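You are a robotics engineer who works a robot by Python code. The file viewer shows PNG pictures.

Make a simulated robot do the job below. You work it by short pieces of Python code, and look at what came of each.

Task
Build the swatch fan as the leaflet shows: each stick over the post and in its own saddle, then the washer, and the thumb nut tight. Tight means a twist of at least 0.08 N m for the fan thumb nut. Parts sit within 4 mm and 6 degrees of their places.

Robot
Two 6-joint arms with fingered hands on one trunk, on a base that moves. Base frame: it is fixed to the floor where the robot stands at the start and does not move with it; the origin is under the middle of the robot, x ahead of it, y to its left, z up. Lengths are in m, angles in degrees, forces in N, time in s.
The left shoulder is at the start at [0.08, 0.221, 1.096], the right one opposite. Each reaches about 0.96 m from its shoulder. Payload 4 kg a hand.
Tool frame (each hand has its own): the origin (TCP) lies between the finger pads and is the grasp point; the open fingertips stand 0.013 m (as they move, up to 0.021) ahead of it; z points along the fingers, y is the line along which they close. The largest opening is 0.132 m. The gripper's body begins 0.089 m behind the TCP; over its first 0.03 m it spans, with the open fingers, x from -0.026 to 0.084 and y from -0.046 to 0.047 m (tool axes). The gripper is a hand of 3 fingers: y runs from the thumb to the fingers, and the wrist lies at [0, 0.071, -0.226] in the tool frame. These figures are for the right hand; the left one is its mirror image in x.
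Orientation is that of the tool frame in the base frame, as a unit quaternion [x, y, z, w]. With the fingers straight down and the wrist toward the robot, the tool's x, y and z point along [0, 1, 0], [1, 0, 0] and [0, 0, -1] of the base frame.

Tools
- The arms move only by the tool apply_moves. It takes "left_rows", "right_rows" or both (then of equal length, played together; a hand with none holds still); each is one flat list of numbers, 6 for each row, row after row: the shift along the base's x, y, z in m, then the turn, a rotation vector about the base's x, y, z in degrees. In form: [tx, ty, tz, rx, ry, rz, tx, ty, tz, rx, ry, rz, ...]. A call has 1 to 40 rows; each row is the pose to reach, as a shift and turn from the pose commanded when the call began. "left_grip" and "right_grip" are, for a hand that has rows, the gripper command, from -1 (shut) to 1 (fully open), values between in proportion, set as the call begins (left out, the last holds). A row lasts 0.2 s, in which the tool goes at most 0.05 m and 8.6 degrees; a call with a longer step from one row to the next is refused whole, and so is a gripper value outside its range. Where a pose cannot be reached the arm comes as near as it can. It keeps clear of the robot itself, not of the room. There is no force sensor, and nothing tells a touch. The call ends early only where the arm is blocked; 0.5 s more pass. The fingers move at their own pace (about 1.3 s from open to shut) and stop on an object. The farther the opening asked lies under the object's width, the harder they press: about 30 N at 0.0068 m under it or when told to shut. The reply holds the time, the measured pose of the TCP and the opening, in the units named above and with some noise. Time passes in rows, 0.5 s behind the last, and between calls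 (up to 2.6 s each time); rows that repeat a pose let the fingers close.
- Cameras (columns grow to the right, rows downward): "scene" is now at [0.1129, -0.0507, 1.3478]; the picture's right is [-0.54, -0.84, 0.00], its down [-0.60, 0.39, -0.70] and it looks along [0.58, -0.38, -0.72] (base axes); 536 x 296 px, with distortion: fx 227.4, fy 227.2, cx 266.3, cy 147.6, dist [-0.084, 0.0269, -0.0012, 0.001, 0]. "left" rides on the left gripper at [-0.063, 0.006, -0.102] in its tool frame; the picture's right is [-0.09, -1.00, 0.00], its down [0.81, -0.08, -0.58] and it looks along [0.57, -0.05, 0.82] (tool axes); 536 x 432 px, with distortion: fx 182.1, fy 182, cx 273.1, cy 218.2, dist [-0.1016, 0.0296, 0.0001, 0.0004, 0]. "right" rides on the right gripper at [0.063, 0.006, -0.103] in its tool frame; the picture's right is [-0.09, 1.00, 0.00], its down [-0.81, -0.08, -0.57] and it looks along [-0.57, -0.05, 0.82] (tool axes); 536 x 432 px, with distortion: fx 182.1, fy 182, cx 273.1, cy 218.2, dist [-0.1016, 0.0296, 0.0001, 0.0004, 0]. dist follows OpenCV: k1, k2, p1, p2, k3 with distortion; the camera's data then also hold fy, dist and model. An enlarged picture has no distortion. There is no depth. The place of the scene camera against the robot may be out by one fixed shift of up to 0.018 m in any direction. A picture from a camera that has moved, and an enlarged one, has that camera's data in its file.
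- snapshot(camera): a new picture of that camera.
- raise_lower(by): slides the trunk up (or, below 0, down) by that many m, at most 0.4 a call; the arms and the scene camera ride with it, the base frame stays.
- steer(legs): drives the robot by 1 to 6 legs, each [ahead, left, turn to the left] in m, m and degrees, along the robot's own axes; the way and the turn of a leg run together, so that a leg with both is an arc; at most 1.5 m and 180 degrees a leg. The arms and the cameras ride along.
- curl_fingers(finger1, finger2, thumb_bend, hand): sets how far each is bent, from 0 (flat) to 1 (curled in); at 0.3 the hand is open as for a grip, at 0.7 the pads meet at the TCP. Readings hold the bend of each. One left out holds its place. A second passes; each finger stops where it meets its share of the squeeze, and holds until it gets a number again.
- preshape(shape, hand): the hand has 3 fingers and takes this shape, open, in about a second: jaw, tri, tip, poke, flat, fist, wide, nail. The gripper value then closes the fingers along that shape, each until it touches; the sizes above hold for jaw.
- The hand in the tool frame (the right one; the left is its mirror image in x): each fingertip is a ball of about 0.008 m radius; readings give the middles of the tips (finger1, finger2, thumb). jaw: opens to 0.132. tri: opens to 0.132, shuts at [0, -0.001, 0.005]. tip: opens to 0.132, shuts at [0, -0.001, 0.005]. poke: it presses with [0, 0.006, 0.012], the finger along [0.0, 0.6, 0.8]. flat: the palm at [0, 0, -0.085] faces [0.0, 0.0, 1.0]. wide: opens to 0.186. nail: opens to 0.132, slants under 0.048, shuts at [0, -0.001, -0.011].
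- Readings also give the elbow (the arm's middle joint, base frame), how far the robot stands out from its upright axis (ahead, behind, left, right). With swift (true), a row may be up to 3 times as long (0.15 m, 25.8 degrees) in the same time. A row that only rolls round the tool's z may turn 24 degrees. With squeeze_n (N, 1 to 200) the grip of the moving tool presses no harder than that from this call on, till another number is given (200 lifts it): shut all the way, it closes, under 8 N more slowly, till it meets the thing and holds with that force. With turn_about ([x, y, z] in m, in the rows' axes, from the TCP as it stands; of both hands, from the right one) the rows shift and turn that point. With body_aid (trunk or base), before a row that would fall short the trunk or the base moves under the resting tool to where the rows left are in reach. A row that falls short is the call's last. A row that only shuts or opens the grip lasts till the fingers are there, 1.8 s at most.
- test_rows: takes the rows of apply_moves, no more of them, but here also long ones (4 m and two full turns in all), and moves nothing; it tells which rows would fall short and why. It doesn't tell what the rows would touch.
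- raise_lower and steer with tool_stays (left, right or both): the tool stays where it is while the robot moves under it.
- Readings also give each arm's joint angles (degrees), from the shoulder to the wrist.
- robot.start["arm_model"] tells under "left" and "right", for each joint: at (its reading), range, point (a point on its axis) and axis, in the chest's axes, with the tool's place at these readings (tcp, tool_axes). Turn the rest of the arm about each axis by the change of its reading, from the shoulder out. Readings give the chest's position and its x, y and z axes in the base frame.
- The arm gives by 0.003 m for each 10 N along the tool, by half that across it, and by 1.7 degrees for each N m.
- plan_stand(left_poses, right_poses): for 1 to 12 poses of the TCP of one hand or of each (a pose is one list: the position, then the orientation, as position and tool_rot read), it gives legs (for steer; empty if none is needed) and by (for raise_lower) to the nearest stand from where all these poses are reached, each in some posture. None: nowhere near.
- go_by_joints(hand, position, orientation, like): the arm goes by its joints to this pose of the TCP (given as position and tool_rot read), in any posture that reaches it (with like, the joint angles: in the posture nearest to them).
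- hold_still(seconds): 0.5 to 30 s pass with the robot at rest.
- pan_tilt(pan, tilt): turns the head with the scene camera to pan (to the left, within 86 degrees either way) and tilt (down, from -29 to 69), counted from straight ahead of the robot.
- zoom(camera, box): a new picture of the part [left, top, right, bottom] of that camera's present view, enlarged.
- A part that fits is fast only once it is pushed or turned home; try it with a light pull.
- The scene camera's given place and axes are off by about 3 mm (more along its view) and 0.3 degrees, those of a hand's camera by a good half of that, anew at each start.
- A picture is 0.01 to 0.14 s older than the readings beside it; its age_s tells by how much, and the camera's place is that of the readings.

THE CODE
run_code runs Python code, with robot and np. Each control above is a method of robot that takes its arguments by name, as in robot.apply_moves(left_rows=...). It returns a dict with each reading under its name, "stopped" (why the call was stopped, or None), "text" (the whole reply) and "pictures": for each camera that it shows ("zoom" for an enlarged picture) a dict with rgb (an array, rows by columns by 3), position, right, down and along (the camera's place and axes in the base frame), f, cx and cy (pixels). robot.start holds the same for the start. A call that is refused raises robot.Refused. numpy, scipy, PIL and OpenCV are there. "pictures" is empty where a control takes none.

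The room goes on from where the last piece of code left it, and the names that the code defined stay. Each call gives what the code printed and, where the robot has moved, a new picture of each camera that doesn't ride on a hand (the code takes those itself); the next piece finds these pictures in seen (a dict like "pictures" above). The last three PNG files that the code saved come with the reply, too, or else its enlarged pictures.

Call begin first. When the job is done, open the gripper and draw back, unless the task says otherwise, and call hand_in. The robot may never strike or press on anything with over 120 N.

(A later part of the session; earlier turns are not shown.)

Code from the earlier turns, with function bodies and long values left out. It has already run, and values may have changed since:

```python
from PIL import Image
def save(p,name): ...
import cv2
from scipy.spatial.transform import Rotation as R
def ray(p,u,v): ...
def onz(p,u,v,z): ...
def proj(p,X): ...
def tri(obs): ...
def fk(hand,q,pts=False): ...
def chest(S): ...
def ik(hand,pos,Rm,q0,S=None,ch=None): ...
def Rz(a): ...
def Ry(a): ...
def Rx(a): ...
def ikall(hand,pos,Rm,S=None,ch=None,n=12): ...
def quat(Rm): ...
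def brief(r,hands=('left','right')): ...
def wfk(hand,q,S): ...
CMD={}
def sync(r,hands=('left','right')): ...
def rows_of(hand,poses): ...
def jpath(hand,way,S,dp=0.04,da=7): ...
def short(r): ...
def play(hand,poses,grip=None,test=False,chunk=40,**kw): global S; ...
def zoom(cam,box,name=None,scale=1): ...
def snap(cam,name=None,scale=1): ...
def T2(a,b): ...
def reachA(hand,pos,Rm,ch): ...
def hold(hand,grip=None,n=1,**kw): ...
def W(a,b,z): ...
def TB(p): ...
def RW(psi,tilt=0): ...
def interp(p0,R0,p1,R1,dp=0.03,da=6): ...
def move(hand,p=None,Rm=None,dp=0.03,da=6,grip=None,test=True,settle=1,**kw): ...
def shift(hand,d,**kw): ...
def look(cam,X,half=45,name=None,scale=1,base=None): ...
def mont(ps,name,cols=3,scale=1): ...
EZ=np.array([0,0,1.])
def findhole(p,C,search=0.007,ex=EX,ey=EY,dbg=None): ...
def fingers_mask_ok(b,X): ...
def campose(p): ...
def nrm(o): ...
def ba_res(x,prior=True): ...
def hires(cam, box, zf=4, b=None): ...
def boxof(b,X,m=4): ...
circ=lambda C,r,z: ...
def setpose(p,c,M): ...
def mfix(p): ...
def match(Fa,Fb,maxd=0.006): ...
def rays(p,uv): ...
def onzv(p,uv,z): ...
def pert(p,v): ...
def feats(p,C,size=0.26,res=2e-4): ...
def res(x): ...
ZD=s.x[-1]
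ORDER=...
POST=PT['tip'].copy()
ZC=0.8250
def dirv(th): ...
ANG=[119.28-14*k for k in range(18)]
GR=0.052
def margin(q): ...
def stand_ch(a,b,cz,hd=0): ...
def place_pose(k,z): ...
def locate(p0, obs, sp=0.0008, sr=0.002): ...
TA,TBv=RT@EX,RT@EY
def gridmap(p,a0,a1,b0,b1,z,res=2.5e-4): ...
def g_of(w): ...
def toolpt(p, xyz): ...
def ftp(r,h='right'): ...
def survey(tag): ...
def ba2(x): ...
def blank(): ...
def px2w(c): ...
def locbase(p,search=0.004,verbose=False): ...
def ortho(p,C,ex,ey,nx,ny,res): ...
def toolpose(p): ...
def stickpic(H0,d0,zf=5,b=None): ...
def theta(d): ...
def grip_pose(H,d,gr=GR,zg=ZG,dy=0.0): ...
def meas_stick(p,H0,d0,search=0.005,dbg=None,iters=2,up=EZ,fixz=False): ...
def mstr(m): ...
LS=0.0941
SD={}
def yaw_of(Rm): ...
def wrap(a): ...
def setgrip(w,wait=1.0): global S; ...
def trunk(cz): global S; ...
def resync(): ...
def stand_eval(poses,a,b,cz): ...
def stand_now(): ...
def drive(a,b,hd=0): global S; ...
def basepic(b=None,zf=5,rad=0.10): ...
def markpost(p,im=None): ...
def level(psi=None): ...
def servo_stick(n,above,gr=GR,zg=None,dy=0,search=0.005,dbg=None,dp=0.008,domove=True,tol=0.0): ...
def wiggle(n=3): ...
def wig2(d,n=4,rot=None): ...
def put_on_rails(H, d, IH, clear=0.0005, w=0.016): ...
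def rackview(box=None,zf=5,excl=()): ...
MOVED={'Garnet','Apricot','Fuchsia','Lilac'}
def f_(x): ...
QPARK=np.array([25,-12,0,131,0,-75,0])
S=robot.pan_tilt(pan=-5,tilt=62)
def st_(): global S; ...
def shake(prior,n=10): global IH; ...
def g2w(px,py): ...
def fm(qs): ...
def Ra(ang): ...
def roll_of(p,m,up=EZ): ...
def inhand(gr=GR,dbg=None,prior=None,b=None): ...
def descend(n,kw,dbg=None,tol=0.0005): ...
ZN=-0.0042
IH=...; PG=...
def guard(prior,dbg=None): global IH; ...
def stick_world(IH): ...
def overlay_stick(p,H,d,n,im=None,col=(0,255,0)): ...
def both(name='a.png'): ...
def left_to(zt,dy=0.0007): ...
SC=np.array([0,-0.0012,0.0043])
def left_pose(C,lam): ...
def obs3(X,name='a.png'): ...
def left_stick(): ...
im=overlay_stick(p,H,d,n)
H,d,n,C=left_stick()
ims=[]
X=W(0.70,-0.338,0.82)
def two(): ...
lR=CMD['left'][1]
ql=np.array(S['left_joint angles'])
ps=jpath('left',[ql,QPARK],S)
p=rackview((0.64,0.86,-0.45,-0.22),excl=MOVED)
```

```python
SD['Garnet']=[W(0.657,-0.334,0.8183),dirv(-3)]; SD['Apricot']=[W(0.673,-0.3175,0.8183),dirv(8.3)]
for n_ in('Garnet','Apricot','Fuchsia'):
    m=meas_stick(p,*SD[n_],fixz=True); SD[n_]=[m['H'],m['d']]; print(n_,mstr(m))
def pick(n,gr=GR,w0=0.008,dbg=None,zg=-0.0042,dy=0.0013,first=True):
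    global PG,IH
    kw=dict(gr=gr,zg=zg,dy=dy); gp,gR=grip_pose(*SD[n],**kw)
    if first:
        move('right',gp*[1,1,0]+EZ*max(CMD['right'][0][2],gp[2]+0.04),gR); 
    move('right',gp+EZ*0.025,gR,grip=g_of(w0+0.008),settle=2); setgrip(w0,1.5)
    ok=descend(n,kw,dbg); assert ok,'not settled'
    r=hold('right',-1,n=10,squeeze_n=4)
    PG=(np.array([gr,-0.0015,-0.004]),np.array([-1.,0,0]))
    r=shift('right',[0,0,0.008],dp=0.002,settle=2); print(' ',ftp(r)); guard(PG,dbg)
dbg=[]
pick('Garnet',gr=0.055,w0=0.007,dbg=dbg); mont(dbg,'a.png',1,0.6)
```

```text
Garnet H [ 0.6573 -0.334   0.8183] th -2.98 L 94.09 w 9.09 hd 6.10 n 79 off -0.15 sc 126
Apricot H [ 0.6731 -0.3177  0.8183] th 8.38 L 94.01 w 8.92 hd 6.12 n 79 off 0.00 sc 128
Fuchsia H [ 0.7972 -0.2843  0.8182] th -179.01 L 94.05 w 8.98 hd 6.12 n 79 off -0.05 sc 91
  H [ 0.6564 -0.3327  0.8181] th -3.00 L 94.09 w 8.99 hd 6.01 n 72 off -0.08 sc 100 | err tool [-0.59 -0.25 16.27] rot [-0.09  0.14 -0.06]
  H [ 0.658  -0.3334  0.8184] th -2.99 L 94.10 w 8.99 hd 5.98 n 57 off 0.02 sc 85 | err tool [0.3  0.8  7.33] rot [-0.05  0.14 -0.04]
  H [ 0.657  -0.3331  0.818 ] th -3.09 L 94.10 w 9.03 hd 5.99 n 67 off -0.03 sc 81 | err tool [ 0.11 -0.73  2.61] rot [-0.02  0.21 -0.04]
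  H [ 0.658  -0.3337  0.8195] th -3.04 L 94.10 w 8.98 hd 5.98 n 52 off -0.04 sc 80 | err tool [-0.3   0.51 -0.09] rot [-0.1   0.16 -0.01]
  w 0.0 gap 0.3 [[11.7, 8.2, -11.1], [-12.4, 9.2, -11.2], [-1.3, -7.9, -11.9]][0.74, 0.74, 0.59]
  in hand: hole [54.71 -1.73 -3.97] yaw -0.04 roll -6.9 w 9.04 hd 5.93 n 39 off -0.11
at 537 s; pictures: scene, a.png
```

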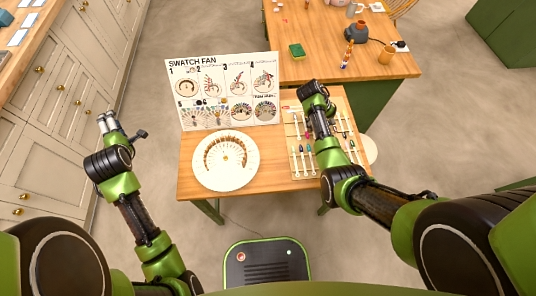

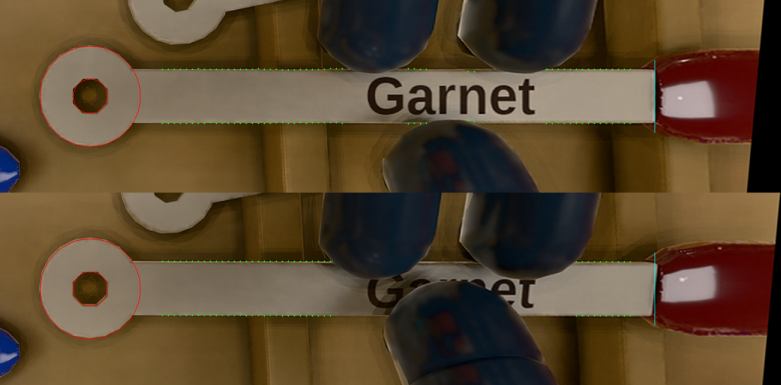

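```python
def hover_pose(k,IH,zbot):
    # hole over the post, the stick's lower face at zbot (base-map frame)
    h,dt=IH; Rm=RW(ANG[k]+90); Rm=Rz(wrap(ANG[k]-theta(Rm@dt)))@Rm
    return np.r_[POST[:2],zbot+0.0025]-Rm@h,Rm
dbg=[]
shift('right',[0,0,0.02],dp=0.008)
move('right',W(0.64,-0.17,0.875),RW(140),dp=0.02,da=5); guard(PG,dbg)
move('right',W(0.62,-0.11,0.905),RW(160),dp=0.02,da=5)
tp,Rm=hover_pose(0,IH,POST[2]+0.015); move('right',tp,Rm,dp=0.02,da=5,settle=2); brief(S,('right',))
b=snap('right'); p=basepic(b); p2,n=locbase(p,0.006,verbose=True)
tp_,tR_=toolpose(p2); Hw=tp_+tR_@IH[0]; print('hole-post',(tR_.T@(Hw-POST)*1e3).round(2))
z=look('right',Hw,22,base=b); z=setpose(z,*campose(p2))
im=overlay_stick(z,Hw,tR_@IH[1],-tR_[:,2]); markpost(z,im)
mont([z,im],'a.png',2,1.4); save(p2,'b.png')
```

```text
in hand: hole [54.7  -1.34 -3.56] yaw -0.12 roll 1.6 w 8.90 hd 6.07 n 38 off 0.07
right [ 0.5782 -0.1091  0.9005] [ 0.756 -0.654 -0.002  0.   ] w 0.0 q [-47.8, 16.7, 0.0, 88.8, -12.5, -67.5, -160.6]
t 545.4 stopped None chest [0.083, -0.1051, 1.4201] [0.0826, -0.1064, -21.0]
126 126 [-1.7299  0.7835 -1.8214  0.5092  1.1968  1.7798] 0.2831536599107834
126 126 [ 0.0314 -0.0115  0.0067  0.0737  0.1646 -0.0219] 0.17466779405581762
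hole-post [ -1.8    0.26 -17.57]
at 545 s; pictures: scene, a.png, b.png
```

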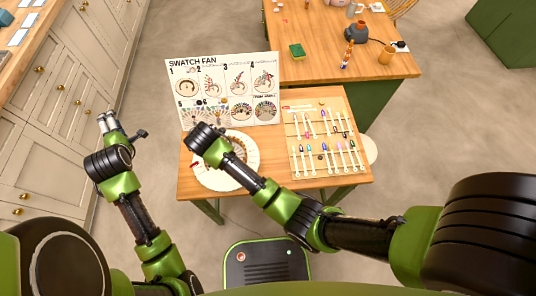

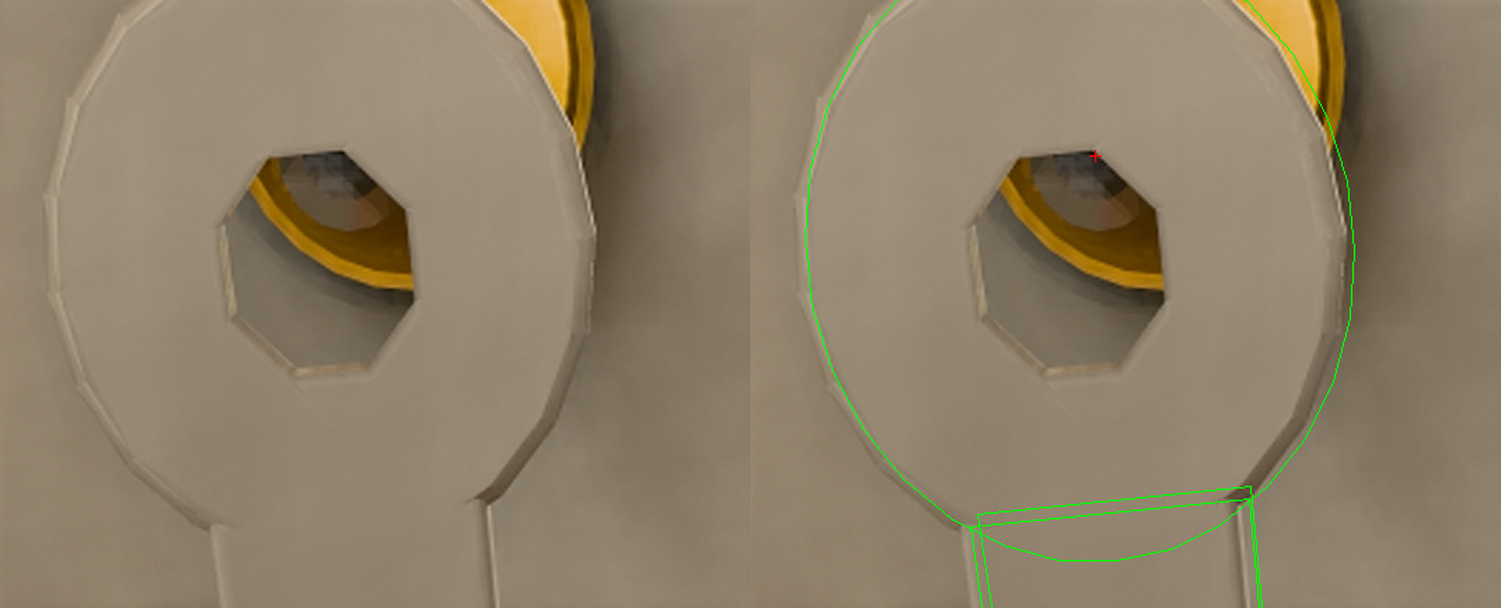

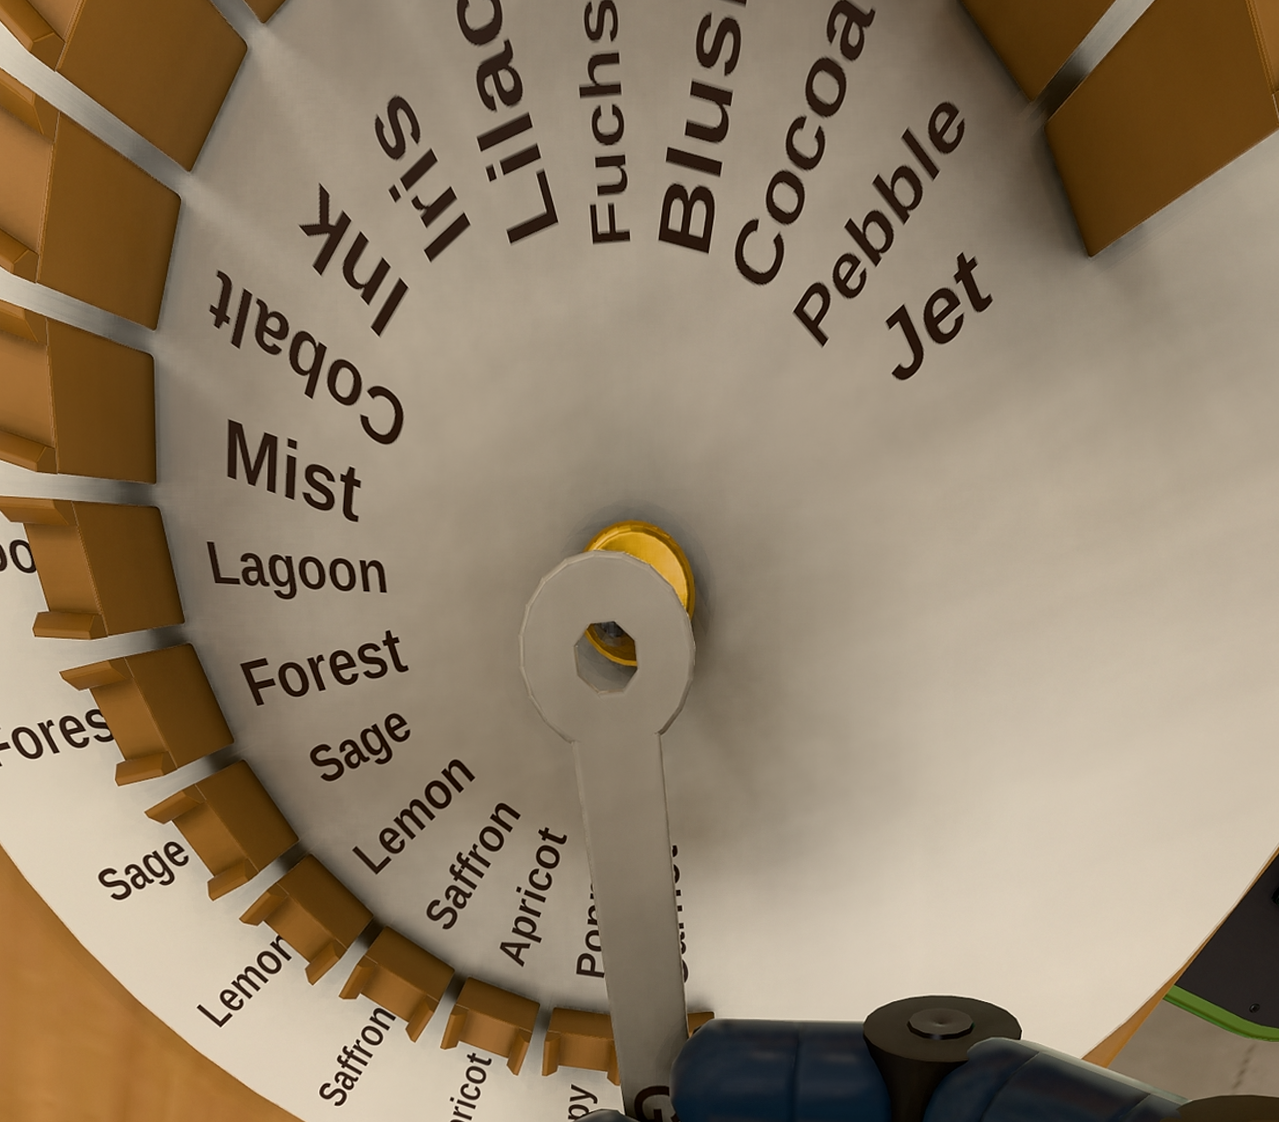

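```python
def _ringT(res=5e-5,n=361,ap=0.00288,ro=0.00835):
    y,x=(np.mgrid[:n,:n]-(n-1)/2)*res
    oc=np.max([x*np.cos(t)+y*np.sin(t) for t in np.arange(8)*np.pi/4],0); rr=np.hypot(x,y)
    a=np.exp(-((oc-ap)/8e-5)**2); b=np.exp(-((rr-ro)/1.2e-4)**2)*~((y<0)&(abs(x)<0.0047)); c=((oc>ap+3e-4)&(rr<ro-4e-4))*1.0
    return (a/a.sum()+0.7*b/b.sum()-1.5*c/c.sum()).astype(np.float32)
RINGT=_ringT()
def track_ring(p,H,d,up,search=0.002,dbg=None):
    res=5e-5; n=361+2*int(search/res); ex=np.cross(d,up); o=ortho(p,H,ex,d,n,n,res)
    f=cv2.GaussianBlur(o.astype(np.float32),(0,0),1.5); G=np.sqrt((np.gradient(f,axis=0)**2+np.gradient(f,axis=1)**2).sum(2))
    G=np.tanh(G/4).astype(np.float32); m=cv2.matchTemplate(G,RINGT,cv2.TM_CCORR); j,i=np.unravel_index(m.argmax(),m.shape); c=(m.shape[0]-1)/2
    X=H+ex*(i-c)*res-d*(j-c)*res
    return X,float(m.max()),o,(i+180,j+180)
def see(k,dbg=None,search=0.004):
    global IH
    b=snap('right'); p=basepic(b,rad=0.085); p2,n=locbase(p,search); assert p2 is not None,'no fix'
    tp,tR=toolpose(p2); H=tp+tR@IH[0]; d=tR@IH[1]; up=-tR[:,2]
    z=setpose(look('right',H+d*0.002,32,base=mfix(b)),*campose(p2))
    X,sc,o,c=track_ring(z,H,d,up); h=tR.T@(X-tp)
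    # a sideways shift of the hole is taken as a shift of the whole stick
    IH=(h,IH[1]); e=POST-X; e[2]=0; zb=X[2]-0.0025
    if dbg is not None:
        o=o.copy(); cv2.circle(o,c,58,(0,255,0),1); cv2.circle(o,c,167,(0,255,0),1); ex=np.cross(d,up); nn=(o.shape[0]-1)/2
        for zz,col in((POST[2],(255,0,0)),(X[2],(0,0,255))):
            Pq=np.r_[POST[:2],zz]; cpos=z['position']; Pq=cpos+(Pq-cpos)*((H-cpos)@up)/((Pq-cpos)@up)
            cv2.drawMarker(o,(int(nn+(Pq-H)@ex/5e-5),int(nn-(Pq-H)@d/5e-5)),col,cv2.MARKER_CROSS,12)
        cv2.putText(o,'%.1f'%((zb-POST[2])*1e3),(5,20),0,0.7,(255,0,0),2); dbg.append(o)
    dyaw=wrap(ANG[k]-theta(d))
    print('  n%d hole in hand'%n,(h*1e3).round(2),'sc %.2f | err'%sc,(tR.T@e*1e3).round(2)[:2],'above tip %.1f above seat %.1f yaw %.2f'%((zb-POST[2])*1e3,(zb-ZC-0.0025*k)*1e3,dyaw))
    return dict(e=e,zb=zb,dyaw=dyaw,sc=sc,p=p2,X=X,d=d)
def step(s,zb=None,gain=1.0,dp=0.003,yaw=False,settle=2):
    p0,R0=CMD['right']; R1=R0; p1=p0+s['e']*gain+(0 if zb is None else EZ*(zb-s['zb']))
    if yaw and abs(s['dyaw'])>0.3:
        R1=Rz(s['dyaw'])@R0; p1=p1+R0@IH[0]-R1@IH[0]
    move('right',p1,R1,dp=dp,settle=settle)
dbg=[]
s=see(0,dbg); step(s,POST[2]+0.003,yaw=True)
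for i in range(4):
    s=see(0,dbg)
    if np.linalg.norm(s['e'])<0.0004: break
    step(s,POST[2]+0.002,gain=0.8)
mont(dbg,'a.png',4,0.8)
```

```text
n112 hole in hand [54.65 -1.64 -3.56] sc 1.29 | err [1.87 0.14] above tip 15.1 above seat 74.1 yaw 0.03
  n115 hole in hand [54.75 -1.59 -3.56] sc 1.34 | err [-1.05 -0.48] above tip 2.4 above seat 61.4 yaw 0.10
  n111 hole in hand [54.65 -1.69 -3.56] sc 1.35 | err [0.78 0.59] above tip 1.4 above seat 60.4 yaw 0.11
  n112 hole in hand [54.65 -1.69 -3.56] sc 1.36 | err [0.89 0.52] above tip 2.8 above seat 61.8 yaw 0.09
  n115 hole in hand [54.75 -1.59 -3.56] sc 1.36 | err [-0.82 -0.95] above tip 2.1 above seat 61.1 yaw 0.07
at 550 s; pictures: scene, a.png
```

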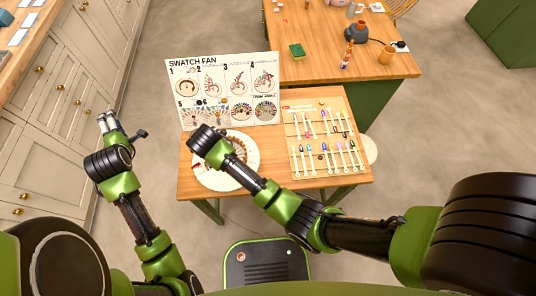

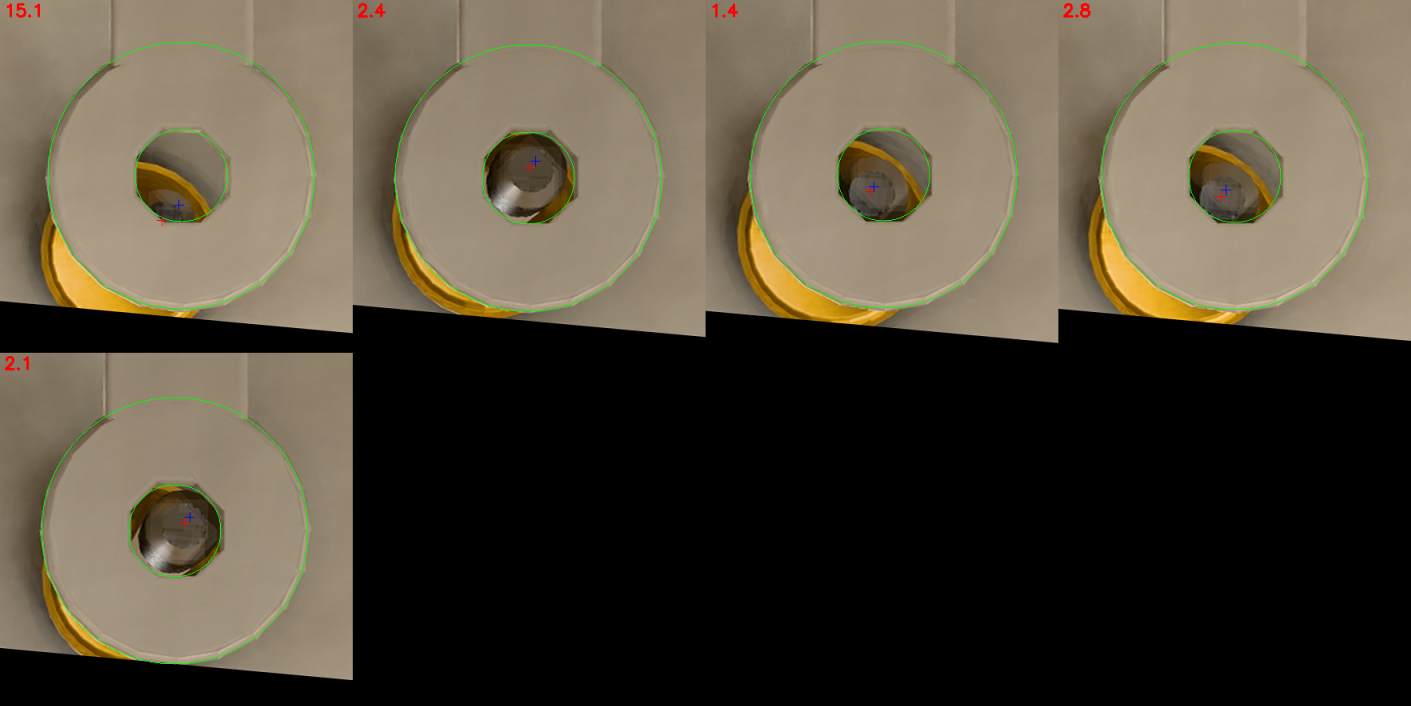

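```python
blank()
p0,R0=CMD['right']; p0=p0+EZ*0.002
def approach(p1,R1,off,settle=2):
    play('right',[(p1+off,R1)]*2+[(p1+off*0.66,R1),(p1+off*0.33,R1)]+[(p1,R1)]*(1+settle))
for name,off in[('up',EZ*0.008),('diag',EZ*0.008+R0[:,0]*0.004+R0[:,1]*0.004)]:
    print(name)
    for i in range(4):
        approach(p0,R0,off); s=see(0)
print('hold'); 
for i in range(3): hold('right',n=3); s=see(0)
```

```text
up
  n114 hole in hand [54.65 -1.64 -3.56] sc 1.36 | err [-0.63 -0.84] above tip 3.3 above seat 62.3 yaw 0.10
  n114 hole in hand [54.65 -1.69 -3.56] sc 1.36 | err [-0.53 -0.42] above tip 4.5 above seat 63.5 yaw 0.09
  n114 hole in hand [54.65 -1.69 -3.56] sc 1.36 | err [-0.72 -0.3 ] above tip 4.5 above seat 63.4 yaw 0.09
  n114 hole in hand [54.65 -1.69 -3.56] sc 1.36 | err [-1.04  0.02] above tip 4.5 above seat 63.5 yaw 0.10
diag
  n114 hole in hand [54.65 -1.69 -3.56] sc 1.37 | err [-0.5  -0.46] above tip 3.8 above seat 62.8 yaw 0.09
  n114 hole in hand [54.65 -1.69 -3.56] sc 1.35 | err [-0.69  0.02] above tip 3.9 above seat 62.9 yaw 0.07
  n114 hole in hand [54.65 -1.69 -3.56] sc 1.35 | err [-0.32 -0.41] above tip 3.8 above seat 62.8 yaw 0.09
  n114 hole in hand [54.65 -1.69 -3.56] sc 1.33 | err [-1.34  0.11] above tip 3.5 above seat 62.5 yaw 0.09
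hold
  n114 hole in hand [54.6  -1.74 -3.56] sc 1.33 | err [-1.41  0.02] above tip 3.4 above seat 62.4 yaw 0.09
  n114 hole in hand [54.65 -1.69 -3.56] sc 1.32 | err [-1.46 -0.06] above tip 3.4 above seat 62.4 yaw 0.09
  n114 hole in hand [54.65 -1.69 -3.56] sc 1.33 | err [-1.47 -0.04] above tip 3.4 above seat 62.4 yaw 0.09
at 565 s; pictures: scene, n.png
```

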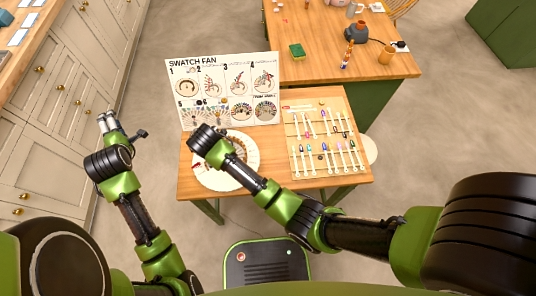

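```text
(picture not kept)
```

```python
dbg=[]
p0=p0+R0@np.array([-0.0008,-0.0003,0])
for i in range(4):
    approach(p0,R0,EZ*0.008); s=see(0,dbg)
    if np.linalg.norm(s['e'])<0.0006: break
    p0=p0+s['e']*0.5
IH0=IH
if np.linalg.norm(s['e'])<0.0007:
    move('right',CMD['right'][0]+EZ*(POST[2]-0.003-s['zb']),dp=0.002,settle=1); s=see(0,dbg)
    move('right',CMD['right'][0]-EZ*0.006,dp=0.002,settle=1); s=see(0,dbg)
    IHx=inhand(prior=PG,dbg=None)
mont(dbg,'a.png',4,0.8)
```

```text
n114 hole in hand [54.65 -1.74 -3.56] sc 1.34 | err [-0.95 -0.26] above tip 3.4 above seat 62.4 yaw 0.09
  n113 hole in hand [54.65 -1.74 -3.56] sc 1.35 | err [-0.08  0.05] above tip 3.7 above seat 62.7 yaw 0.10
  n111 hole in hand [54.65 -1.74 -3.56] sc 1.35 | err [ 0.22 -0.44] above tip -2.5 above seat 56.5 yaw 0.09
  n110 hole in hand [54.75 -1.49 -3.56] sc 0.97 | err [-0.53  0.37] above tip -9.3 above seat 49.7 yaw 0.09
  in hand: hole [54.35 -1.62 -3.32] yaw -0.79 roll -2.2 w 9.08 hd 7.22 n 7 off -0.26
at 570 s; pictures: scene, a.png
```

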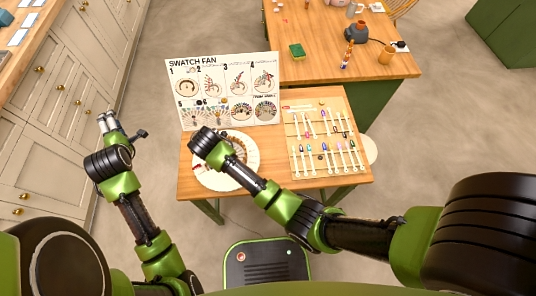

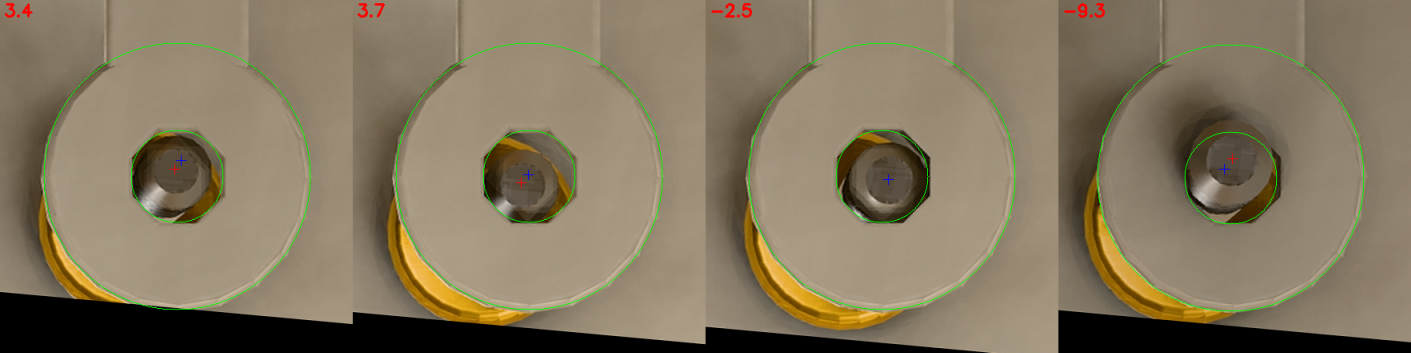

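```python
def _nailT(res=1e-4,nx=221,ny=361):
    y,x=np.mgrid[:ny,:nx]; x=(x-(nx-1)/2)*res; r=LS+0.002-(y-(ny-1)/2)*res
    hw=np.interp(r,[0,0.0939,0.0941,0.096,0.098,0.101,0.106,0.112,0.118],[.0045,.0045,.0048,.0060,.0070,.0077,.0081,.0080,.0072])
    a=np.exp(-((abs(x)-hw)/2e-4)**2)*(r>0.083); b=np.exp(-((r-LS)/2e-4)**2)*(abs(x)<0.004); c=((abs(x)<0.0039)&(r>0.084)&(r<LS-0.0007))*1.0
    return (a/a.sum()+0.5*b/b.sum()-0.7*c/c.sum()).astype(np.float32)
NAILT=_nailT()
def track_nail(p,H,d,up,search=0.003):
    res=1e-4; s_=int(search/res); ex=np.cross(d,up); C=H+d*(LS+0.002); o=ortho(p,C,ex,d,221+2*s_,361+2*s_,res)
    f=cv2.GaussianBlur(o.astype(np.float32),(0,0),1.2); G=np.tanh(np.sqrt((np.gradient(f,axis=0)**2+np.gradient(f,axis=1)**2).sum(2))/10).astype(np.float32)
    m=cv2.matchTemplate(G,NAILT,cv2.TM_CCORR); j,i=np.unravel_index(m.argmax(),m.shape)
    o=o.copy(); cv2.rectangle(o,(i+110-45,j+180+20),(i+110+45,j+180+130),(0,255,0),1)
    return H+d*LS+ex*(i-s_)*res-d*(j-s_)*res,float(m.max()),o
def see(k,dbg=None,search=0.004,loc=None):
    b=snap('right'); p=basepic(b,rad=0.085); p2,n=(loc or locbase)(p,search); assert p2 is not None,'no fix'
    tp,tR=toolpose(p2); H=tp+tR@IH[0]; d=tR@IH[1]; up=-tR[:,2]; bb=mfix(b)
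    z=setpose(look('right',H+d*0.001,36,base=bb),*campose(p2))
    X,sc,o,c=track_ring(z,H,d,up); h=tR.T@(X-tp)
    z2=setpose(look('right',H+d*0.097,36,base=bb),*campose(p2)); Bn,sc2,o2=track_nail(z2,H,d,up)
    dn=(Bn-X)/np.linalg.norm(Bn-X); dL=np.linalg.norm(Bn-X)-LS
    e=POST-X; e[2]=0; e0=POST-H; e0[2]=0; zb=X[2]-0.0025
    if dbg is not None:
        o=o.copy(); cv2.circle(o,c,58,(0,255,0),1); cv2.circle(o,c,167,(0,255,0),1); ex=np.cross(d,up); nn=(o.shape[0]-1)/2
        for zz,col in((POST[2],(255,0,0)),(X[2],(0,0,255))):
            Pq=np.r_[POST[:2],zz]; cpos=z['position']; Pq=cpos+(Pq-cpos)*((H-cpos)@up)/((Pq-cpos)@up)
            cv2.drawMarker(o,(int(nn+(Pq-H)@ex/5e-5),int(nn-(Pq-H)@d/5e-5)),col,cv2.MARKER_CROSS,12)
        cv2.putText(o,'%.1f'%((zb-POST[2])*1e3),(5,20),0,0.7,(255,0,0),2); dbg.append(np.hstack([o,np.pad(o2,((0,o.shape[0]-o2.shape[0]),(0,0),(0,0)))]))
    dyaw=wrap(ANG[k]-theta(dn))
    print('  n%d shift'%n,((h-IH[0])*1e3).round(2)[:2],'sc %.2f %.2f dL %.1f| err'%(sc,sc2,dL*1e3),(tR.T@e*1e3).round(2)[:2],'tip %.1f seat %.1f yaw %.2f'%((zb-POST[2])*1e3,(zb-ZC-0.0025*k)*1e3,dyaw))
    return dict(e=e,e0=e0,zb=zb,dyaw=dyaw,sc=sc,sc2=sc2,dL=dL,p=p2,X=X,d=dn,h=h,dt=tR.T@dn,seat=zb-ZC-0.0025*k,shift=h-IH[0])
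IH=IH0; dbg=[]
s=see(0,dbg)
while s['seat']>0.012:
    dz=min(0.009,s['seat']-0.008)
    move('right',CMD['right'][0]+s['e0']*0.5-EZ*dz,dp=0.003,settle=1); s=see(0,dbg)
    if abs(s['dL'])>0.002 or np.abs(s['shift']).max()>0.0016 or s['sc2']<0.3: print('STOP'); break
mont(dbg,'a.png',3,0.7)
```

```text
n110 shift [0.1  0.25] sc 0.97 1.22 dL 0.3| err [-0.53  0.37] tip -9.3 seat 49.7 yaw 0.24
  n106 shift [0.1  0.15] sc 0.96 1.22 dL 0.2| err [-0.14 -0.17] tip -18.3 seat 40.7 yaw 0.06
  n102 shift [0.1  0.05] sc 0.99 1.20 dL 0.2| err [-0.42  0.08] tip -27.4 seat 31.6 yaw -0.02
  n96 shift [ 0.05 -0.2 ] sc 1.04 1.14 dL 0.1| err [ 0.37 -0.14] tip -36.1 seat 22.9 yaw -0.22
  n87 shift [ 0.1  -0.25] sc 0.96 1.13 dL 0.0| err [ 0.3  -0.17] tip -44.7 seat 14.2 yaw -0.19
  n82 shift [ 0.05 -0.1 ] sc 0.87 1.24 dL 0.1| err [ 0.14 -0.02] tip -51.6 seat 7.4 yaw -0.04
at 576 s; pictures: scene, a.png
```

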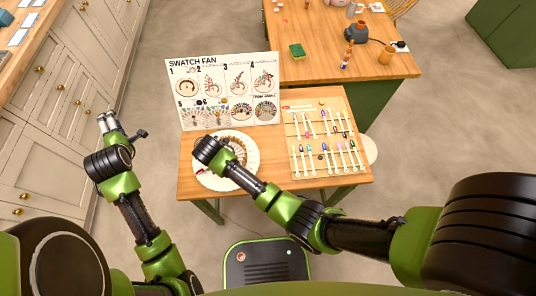

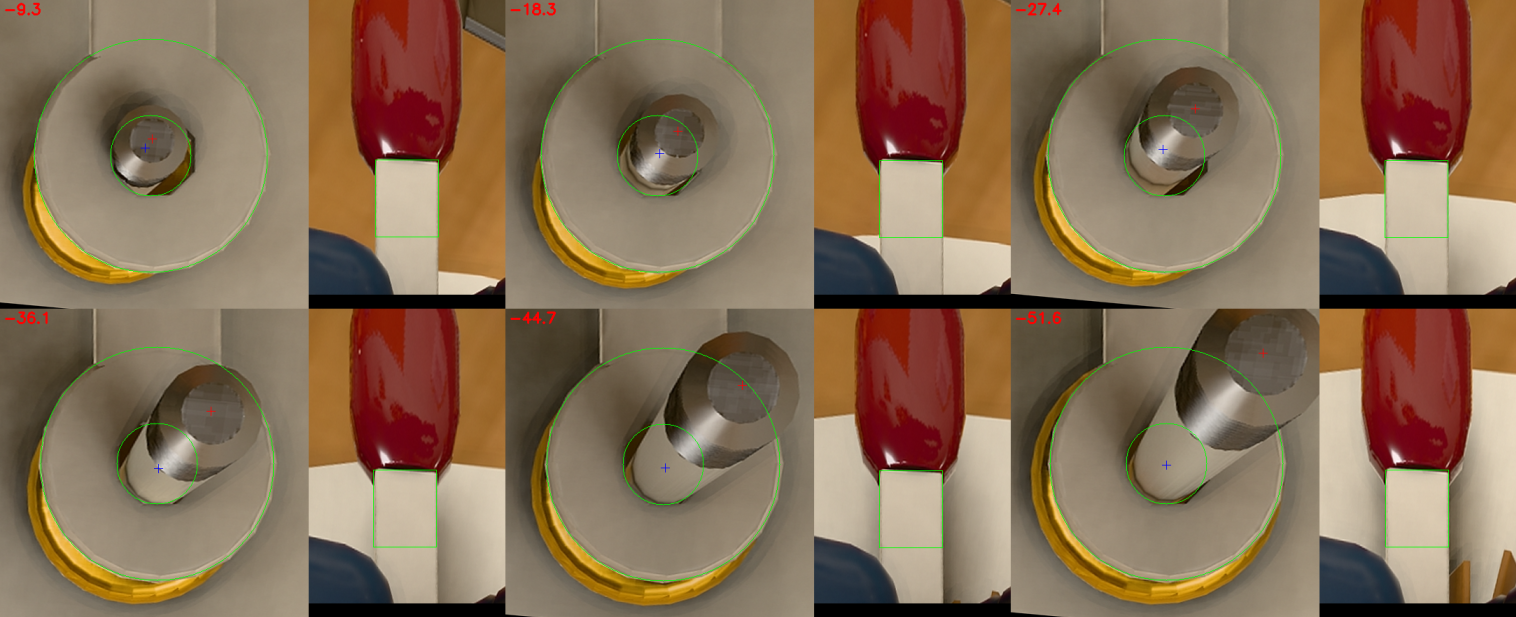

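```python
dbg=[]
move('right',CMD['right'][0]+s['e0']*0.5-EZ*(s['seat']-0.0012),dp=0.002,settle=2); s=see(0,dbg)
if s['seat']>0.002: move('right',CMD['right'][0]-EZ*(s['seat']-0.0012),dp=0.002,settle=2); s=see(0,dbg)
r=setgrip(0.009,0.5); print(ftp(r)); s=see(0,dbg)
shift('right',[0,0,0.012],dp=0.003); shift('right',[0,0,0.06],dp=0.015,grip=g_of(0.009)); setgrip(0.06,0.5)
def check_seat(k,p=None,dbg=None):
    if p is None:
        b=snap('right'); d=dirv(ANG[k]); p=mfix(hires('right',boxof(b,circ(POST,0.085,ZD)+[POST+d*0.135-EZ*0.06,POST+d*0.135]),5,b)); p,n=locbase(p)
    zt=ZC+0.0025*(k+1); H=np.r_[POST[:2],zt]; d=dirv(ANG[k])
    X,sc,o,c=track_ring(p,H,d,EZ); Bn,sc2,o2=track_nail(p,H,d,EZ); ex=np.cross(d,EZ)
    print('  seat check %s: ring off'%ORDER[k],((X-H)@np.c_[ex,d]*1e3).round(2),'nail off',((Bn-H-d*LS)@np.c_[ex,d]*1e3).round(2),'sc %.2f %.2f'%(sc,sc2))
    if dbg is not None: dbg.append(np.ascontiguousarray(np.rot90(ortho(p,H+d*0.06,ex,d,301,1001,1.5e-4),-1)))
    return p
d2=[]; p=check_seat(0,dbg=d2); mont(dbg,'a.png',3,0.6); mont(d2,'b.png',1)
```

```text
n81 shift [ 0.05 -0.15] sc 0.89 1.24 dL 0.1| err [-0.53 -0.1 ] tip -57.3 seat 1.7 yaw -0.08
w 8.0 gap 9.5 [[12.1, 12.3, -9.4], [-11.6, 11.5, -10.0], [0.1, -13.9, -11.7]][0.72, 0.72, 0.54]
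  n81 shift [ 0.1  -0.35] sc 0.90 1.15 dL -2.3| err [-0.5  -0.24] tip -57.0 seat 2.0 yaw -0.44
  seat check Garnet: ring off [-0.2 -0.4] nail off [-0.8 -0.3] sc 1.05 1.35
at 584 s; pictures: scene, a.png, b.png
```

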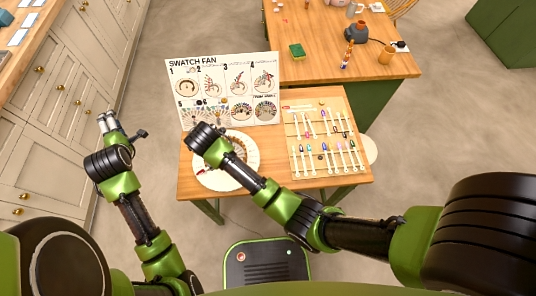

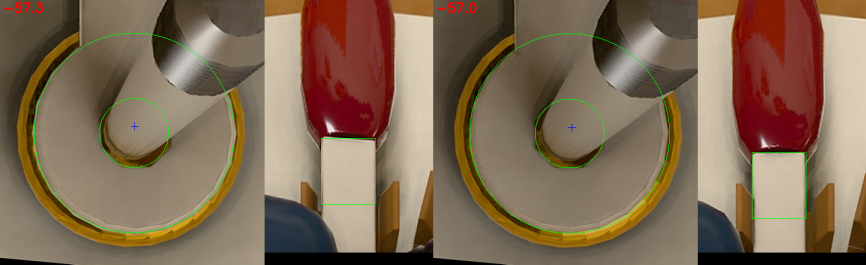

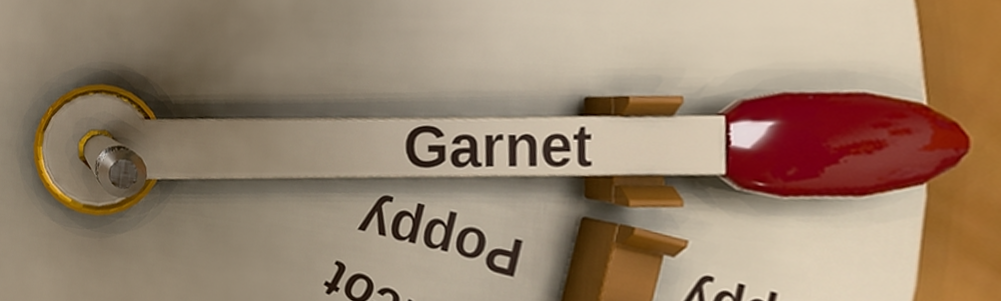

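```python
def lay(n,Ht,d,dbg=None,rev=False,w=0.009):
    h,dt=IH; Rm=RW(theta(d)+(-90 if rev else 90)); Rm=Rz(wrap(theta(d)-theta(Rm@dt)))@Rm
    tp=Ht-Rm@h+EZ*0.001
    move('right',tp*[1,1,0]+EZ*max(CMD['right'][0][2],tp[2]+0.012),Rm,dp=0.015,da=4); move('right',tp+EZ*0.006,Rm,dp=0.004,settle=2); guard(PG,dbg)
    # height from the readings of tool and camera
    b=mfix(snap('right')); tz=(toolpose(b)[0][2]+S['right_position'][2])/2
    move('right',CMD['right'][0]+EZ*(Ht[2]+0.001+IH[0][2]-tz),dp=0.002,settle=2)
    setgrip(w,0.5); shift('right',[0,0,0.008],dp=0.003); shift('right',[0,0,0.018],dp=0.008,settle=2)
    SD[n]=[Ht.copy(),d]; p=stickpic(*SD[n]); m=meas_stick(p,*SD[n],dbg=dbg); print('  laid',n,mstr(m)); SD[n]=[np.r_[m['H'][:2],Ht[2]],m['d']]; MOVED.add(n)
dbg=[]
move('right',W(0.62,-0.11,0.92),RW(160)); move('right',W(0.68,-0.25,0.88),RW(110))
pick('Apricot',gr=0.05,w0=0.006,dbg=dbg)
shift('right',[0,0,0.006],dp=0.003)
lay('Apricot',W(0.5135,-0.314,0.8183),dirv(0.3),dbg)
mont(dbg,'a.png',2,0.5)
```

```text
H [ 0.673  -0.3164  0.8187] th 8.26 L 94.11 w 8.98 hd 5.99 n 59 off -0.08 sc 91 | err tool [-1.61 -0.18 15.04] rot [-0.02 -0.08  0.14]
  H [ 0.6724 -0.3182  0.8188] th 8.36 L 94.10 w 8.96 hd 5.98 n 54 off 0.00 sc 83 | err tool [0.55 0.73 8.63] rot [ 0.01 -0.15  0.18]
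  H [ 0.6738 -0.3179  0.8192] th 8.33 L 94.10 w 8.97 hd 5.96 n 51 off -0.02 sc 79 | err tool [-0.07 -0.32  2.05] rot [-0.12  0.25 -0.32]
  H [ 0.6731 -0.3168  0.8187] th 8.39 L 94.10 w 8.96 hd 5.97 n 49 off -0.02 sc 80 | err tool [0.91 0.55 0.33] rot [-0.06 -0.31 -0.34]
  w 0.1 gap 0.3 [[11.9, 7.8, -9.4], [-11.8, 7.8, -11.6], [-0.2, -8.8, -11.5]][0.74, 0.74, 0.59]
  in hand: hole [50.91 -2.21 -4.03] yaw -0.08 roll -6.2 w 9.00 hd 5.84 n 39 off -0.16
  in hand: hole [50.85 -1.95 -3.89] yaw -0.10 roll -2.8 w 9.04 hd 5.86 n 37 off -0.06
  laid Apricot H [ 0.5154 -0.3136  0.8191] th 0.63 L 94.09 w 9.02 hd 5.99 n 79 off -0.05 sc 87
at 612 s; pictures: scene, a.png
```

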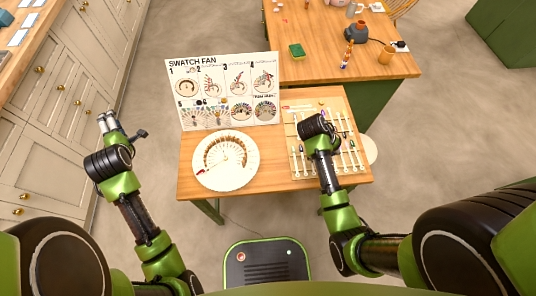

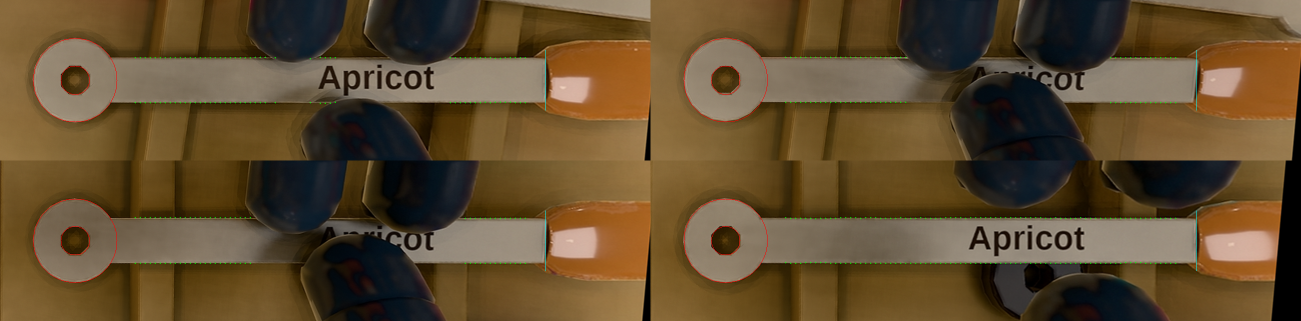

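```python
def grip_pose(H,d,gr=GR,zg=ZN,dy=0.0,rev=False):
    Rm=RW(theta(d)+(-90 if rev else 90)); return H+d*gr+EZ*zg+Rm[:,1]*dy,Rm
def servo_stick(n,above,gr=GR,zg=ZN,dy=0,search=0.005,dbg=None,dp=0.008,domove=True,rev=False):
    H,d=SD[n]; p=stickpic(H,d); m=meas_stick(p,H,d,search,dbg)
    assert m['n']>20 and 0.0083<m['w']<0.0095 and 0.0054<m['hd']<0.0067 and abs(m['H'][2]-H[2])<0.005, mstr(m)
    SD[n]=[m['H'],m['d']]
    tp,tR=toolpose(p); gp,gR=grip_pose(m['H'],m['d'],gr,zg,dy,rev)
    tR2=R.from_matrix([tR,R.from_quat(S['right_tool_rot']).as_matrix()]).mean().as_matrix()
    dl=gp+EZ*above-tp; rv=R.from_matrix(gR@tR2.T).as_rotvec(); rv[2]=np.radians(wrap(yaw_of(gR)-yaw_of(tR)))
    if VERB or not domove: print(' ',mstr(m),'| err tool',(tR.T@dl*1e3).round(2),'rot',np.degrees(tR.T@rv).round(2))
    if np.degrees(np.linalg.norm(rv[:2]))<0.25: rv[:2]=0
    if domove: move('right',CMD['right'][0]+dl,R.from_rotvec(rv).as_matrix()@CMD['right'][1],dp=dp,settle=2)
    return dl,p
VERB=False
def pick(n,gr=GR,w0=0.008,dbg=None,zg=-0.0042,dy=0.0013,rev=False,sq=4):
    global PG,IH
    kw=dict(gr=gr,zg=zg,dy=dy,rev=rev); gp,gR=grip_pose(*SD[n],**kw)
    move('right',gp*[1,1,0]+EZ*max(CMD['right'][0][2],gp[2]+0.03),gR); 
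    move('right',gp+EZ*0.025,gR,grip=g_of(w0+0.008),settle=2); setgrip(w0,1.5)
    ok=descend(n,kw,dbg); assert ok,'not settled'
    r=hold('right',-1,n=10,squeeze_n=sq); sg=-1 if rev else 1
    PG=(np.array([gr*sg,-0.0015,-0.004]),np.array([-1.*sg,0,0]))
    r=shift('right',[0,0,0.008],dp=0.002,settle=2); print(' ',ftp(r)); guard(PG,dbg)
dbg=[]; VERB=True
pick('Fuchsia',gr=0.066,dbg=dbg,rev=True)
shift('right',[0,0,0.004],dp=0.003)
lay('Fuchsia',W(0.783,-0.346,0.8183),dirv(180.3),dbg,rev=True)
mont(dbg,'a.png',2,0.5)
```

```text
H [ 0.7971 -0.2844  0.8188] th -178.95 L 94.10 w 8.99 hd 6.12 n 61 off 0.05 sc 70 | err tool [-0.8   0.65 16.21] rot [-0.06  0.07 -0.34]
  H [ 0.7971 -0.2852  0.8177] th -179.14 L 94.10 w 9.02 hd 6.03 n 77 off 0.06 sc 63 | err tool [ 0.16 -0.09  7.71] rot [-0.16 -0.05  0.24]
  H [ 0.798  -0.2839  0.8184] th -179.10 L 94.11 w 8.99 hd 5.99 n 72 off 0.03 sc 65 | err tool [-0.09 -0.14  1.87] rot [-0.11 -0.02  0.2 ]
  H [ 0.7976 -0.2844  0.8188] th -179.10 L 94.09 w 8.99 hd 5.99 n 68 off 0.03 sc 66 | err tool [ 1.   -0.5   0.31] rot [-0.14 -0.03  0.24]
  w 0.0 gap -0.5 [[12.0, 7.6, -11.3], [-11.8, 6.4, -9.7], [-0.2, -8.8, -12.2]][0.75, 0.75, 0.58]
  in hand: hole [-65.82  -3.27  -1.89] yaw 179.99 roll 7.2 w 9.12 hd 5.92 n 34 off 0.28
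  in hand: hole [-64.97  -2.51  -3.71] yaw 179.83 roll 2.0 w 9.03 hd 6.01 n 39 off 0.15
  laid Fuchsia H [ 0.7816 -0.3478  0.8187] th -179.98 L 94.10 w 9.02 hd 6.12 n 79 off 0.09 sc 79
at 632 s; pictures: scene, a.png
```

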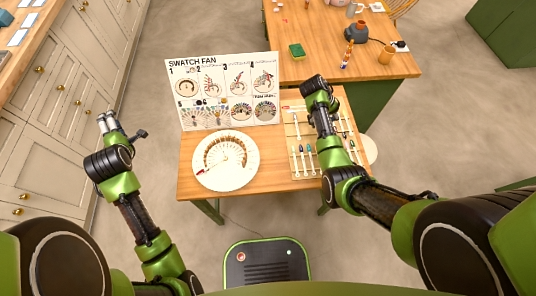

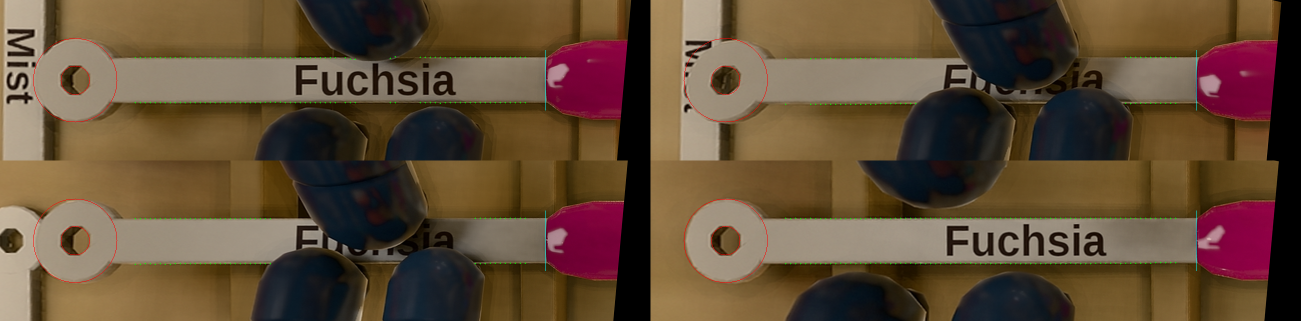

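```python
blank(); VERB=False
SD['Mist'][0][2]=0.8081; SD['Poppy'][0][2]=0.8081
poses=[grip_pose(*SD['Mist'],gr=0.05),grip_pose(*SD['Poppy'],gr=0.052),grip_pose(W(0.66,-0.29,0.8183),dirv(0),gr=0.05)]
poses+=[(poses[1][0]+EZ*0.05,poses[1][1])]
for a,b in[(0.13,-0.2),(0.13,-0.26),(0.15,-0.26),(0.13,-0.32)]:
    for cz in(1.33,1.37):
        print(a,b,cz,fm(stand_eval(poses,a,b,cz)))
```

```text
0.13 -0.2 1.33 [[-13, 29, 69, -9, -59, -166], [-14, 34, 60, -11, -56, -162], [-22, 26, 75, -40, -113, -80], [-14, 34, 68, -10, -64, -164]]
0.13 -0.2 1.37 [[-13, 29, 62, -10, -52, -164], [-14, 35, 52, -12, -49, -160], [-22, 26, 69, -39, -107, -76], [-14, 34, 62, -11, -58, -163]]
0.13 -0.26 1.33 [[-19, 32, 64, -14, -58, -159], [-20, 38, 54, -16, -54, -155], [-27, 30, 68, -39, -114, -74], [-20, 38, 62, -14, -63, -157]]
0.13 -0.26 1.37 [[-19, 32, 56, -15, -51, -157], [-20, 39, 44, -18, -47, -152], [-27, 31, 61, -37, -109, -69], [-20, 38, 56, -15, -56, -155]]
0.15 -0.26 1.33 [[-19, 28, 70, -14, -60, -159], [-20, 34, 61, -16, -57, -155], None, [-20, 34, 68, -15, -65, -157]]
0.15 -0.26 1.37 [[-19, 28, 63, -15, -54, -157], [-20, 34, 53, -17, -51, -153], [-28, 27, 67, -37, -111, -70], [-20, 34, 62, -15, -59, -156]]
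0.13 -0.32 1.33 [[-24, 36, 56, -18, -57, -151], [-25, 43, 43, -20, -52, -147], [-33, 36, 58, -36, -114, -67], [-25, 42, 54, -18, -60, -151]]
0.13 -0.32 1.37 [[-24, 37, 48, -20, -49, -148], [-25, 47, 30, -24, -42, -142], [-33, 37, 50, -35, -108, -62], [-25, 43, 46, -20, -54, -148]]
at 632 s; pictures: n.png
```

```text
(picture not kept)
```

```python
move('right',W(0.72,-0.25,0.92),RW(125))
drive(0.13,-0.215); trunk(1.38); brief(S)
kw=dict(gr=0.05,zg=-0.0042,dy=0.0013); gp,gR=grip_pose(*SD['Mist'],**kw)
move('right',gp+EZ*0.06,gR); move('right',gp+EZ*0.03,gR,grip=g_of(0.016),settle=2); setgrip(0.007,1.5); brief(S,('right',))
VERB=True; dbg=[]
servo_stick('Mist',0.012,**kw); servo_stick('Mist',0.004,dp=0.004,**kw); servo_stick('Mist',0.0,dp=0.002,**kw); servo_stick('Mist',0,domove=False,dbg=dbg,**kw); print(ftp(S))
mont(dbg,'a.png',1,0.7); zoom('right',[200,120,380,280],'b.png',1.3)
```

```text
stand [ 0.127 -0.219  0.   ]
left [ 0.6842 -0.0358  1.0458] [0.505 0.546 0.49  0.456] w 0.0149 q [24.7, -12.6, 0.0, 131.7, -0.3, -75.0, 0.6]
right [ 0.5447 -0.6323  0.8809] [-0.121  0.993 -0.002  0.001] w 0.0084 q [-11.5, 18.8, 0.0, 89.2, -36.2, -89.4, -119.1]
t 637.5 stopped None chest [0.0438, -0.2473, 1.3823] [0.0398, -0.2502, -21.0]
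right [ 0.6584 -0.5719  0.8339] [-0.57   0.822  0.     0.   ] w 0.0068 q [-14.2, 28.5, 0.0, 66.3, -10.6, -55.9, -163.3]
t 644.4 stopped None chest [0.0446, -0.2479, 1.3818] [0.0398, -0.2503, -21.0]
  H [ 0.8226 -0.3467  0.8092] th 90.25 L 94.12 w 8.85 hd 5.99 n 79 off 0.04 sc 82 | err tool [-1.11 -1.18 17.42] rot [-0.05  0.03  0.14]
  H [ 0.8216 -0.3466  0.8086] th 90.28 L 94.11 w 8.90 hd 5.99 n 58 off -0.04 sc 87 | err tool [0.91 1.21 8.73] rot [ 0.03 -0.01  0.13]
  H [ 0.8219 -0.3478  0.8079] th 90.32 L 94.11 w 8.90 hd 5.97 n 69 off -0.03 sc 83 | err tool [-1.05 -0.11  3.39] rot [0.01 0.05 0.05]
  H [ 0.8215 -0.3474  0.8091] th 90.30 L 94.10 w 8.89 hd 5.96 n 68 off -0.01 sc 80 | err tool [ 0.9  -0.28  0.44] rot [0.01 0.04 0.06]
w 6.8 gap 8.8 [[11.8, 11.9, -11.0], [-11.4, 12.3, -10.4], [-0.8, -13.0, -11.9]][0.73, 0.73, 0.55]
at 648 s; pictures: scene, a.png, b.png
```

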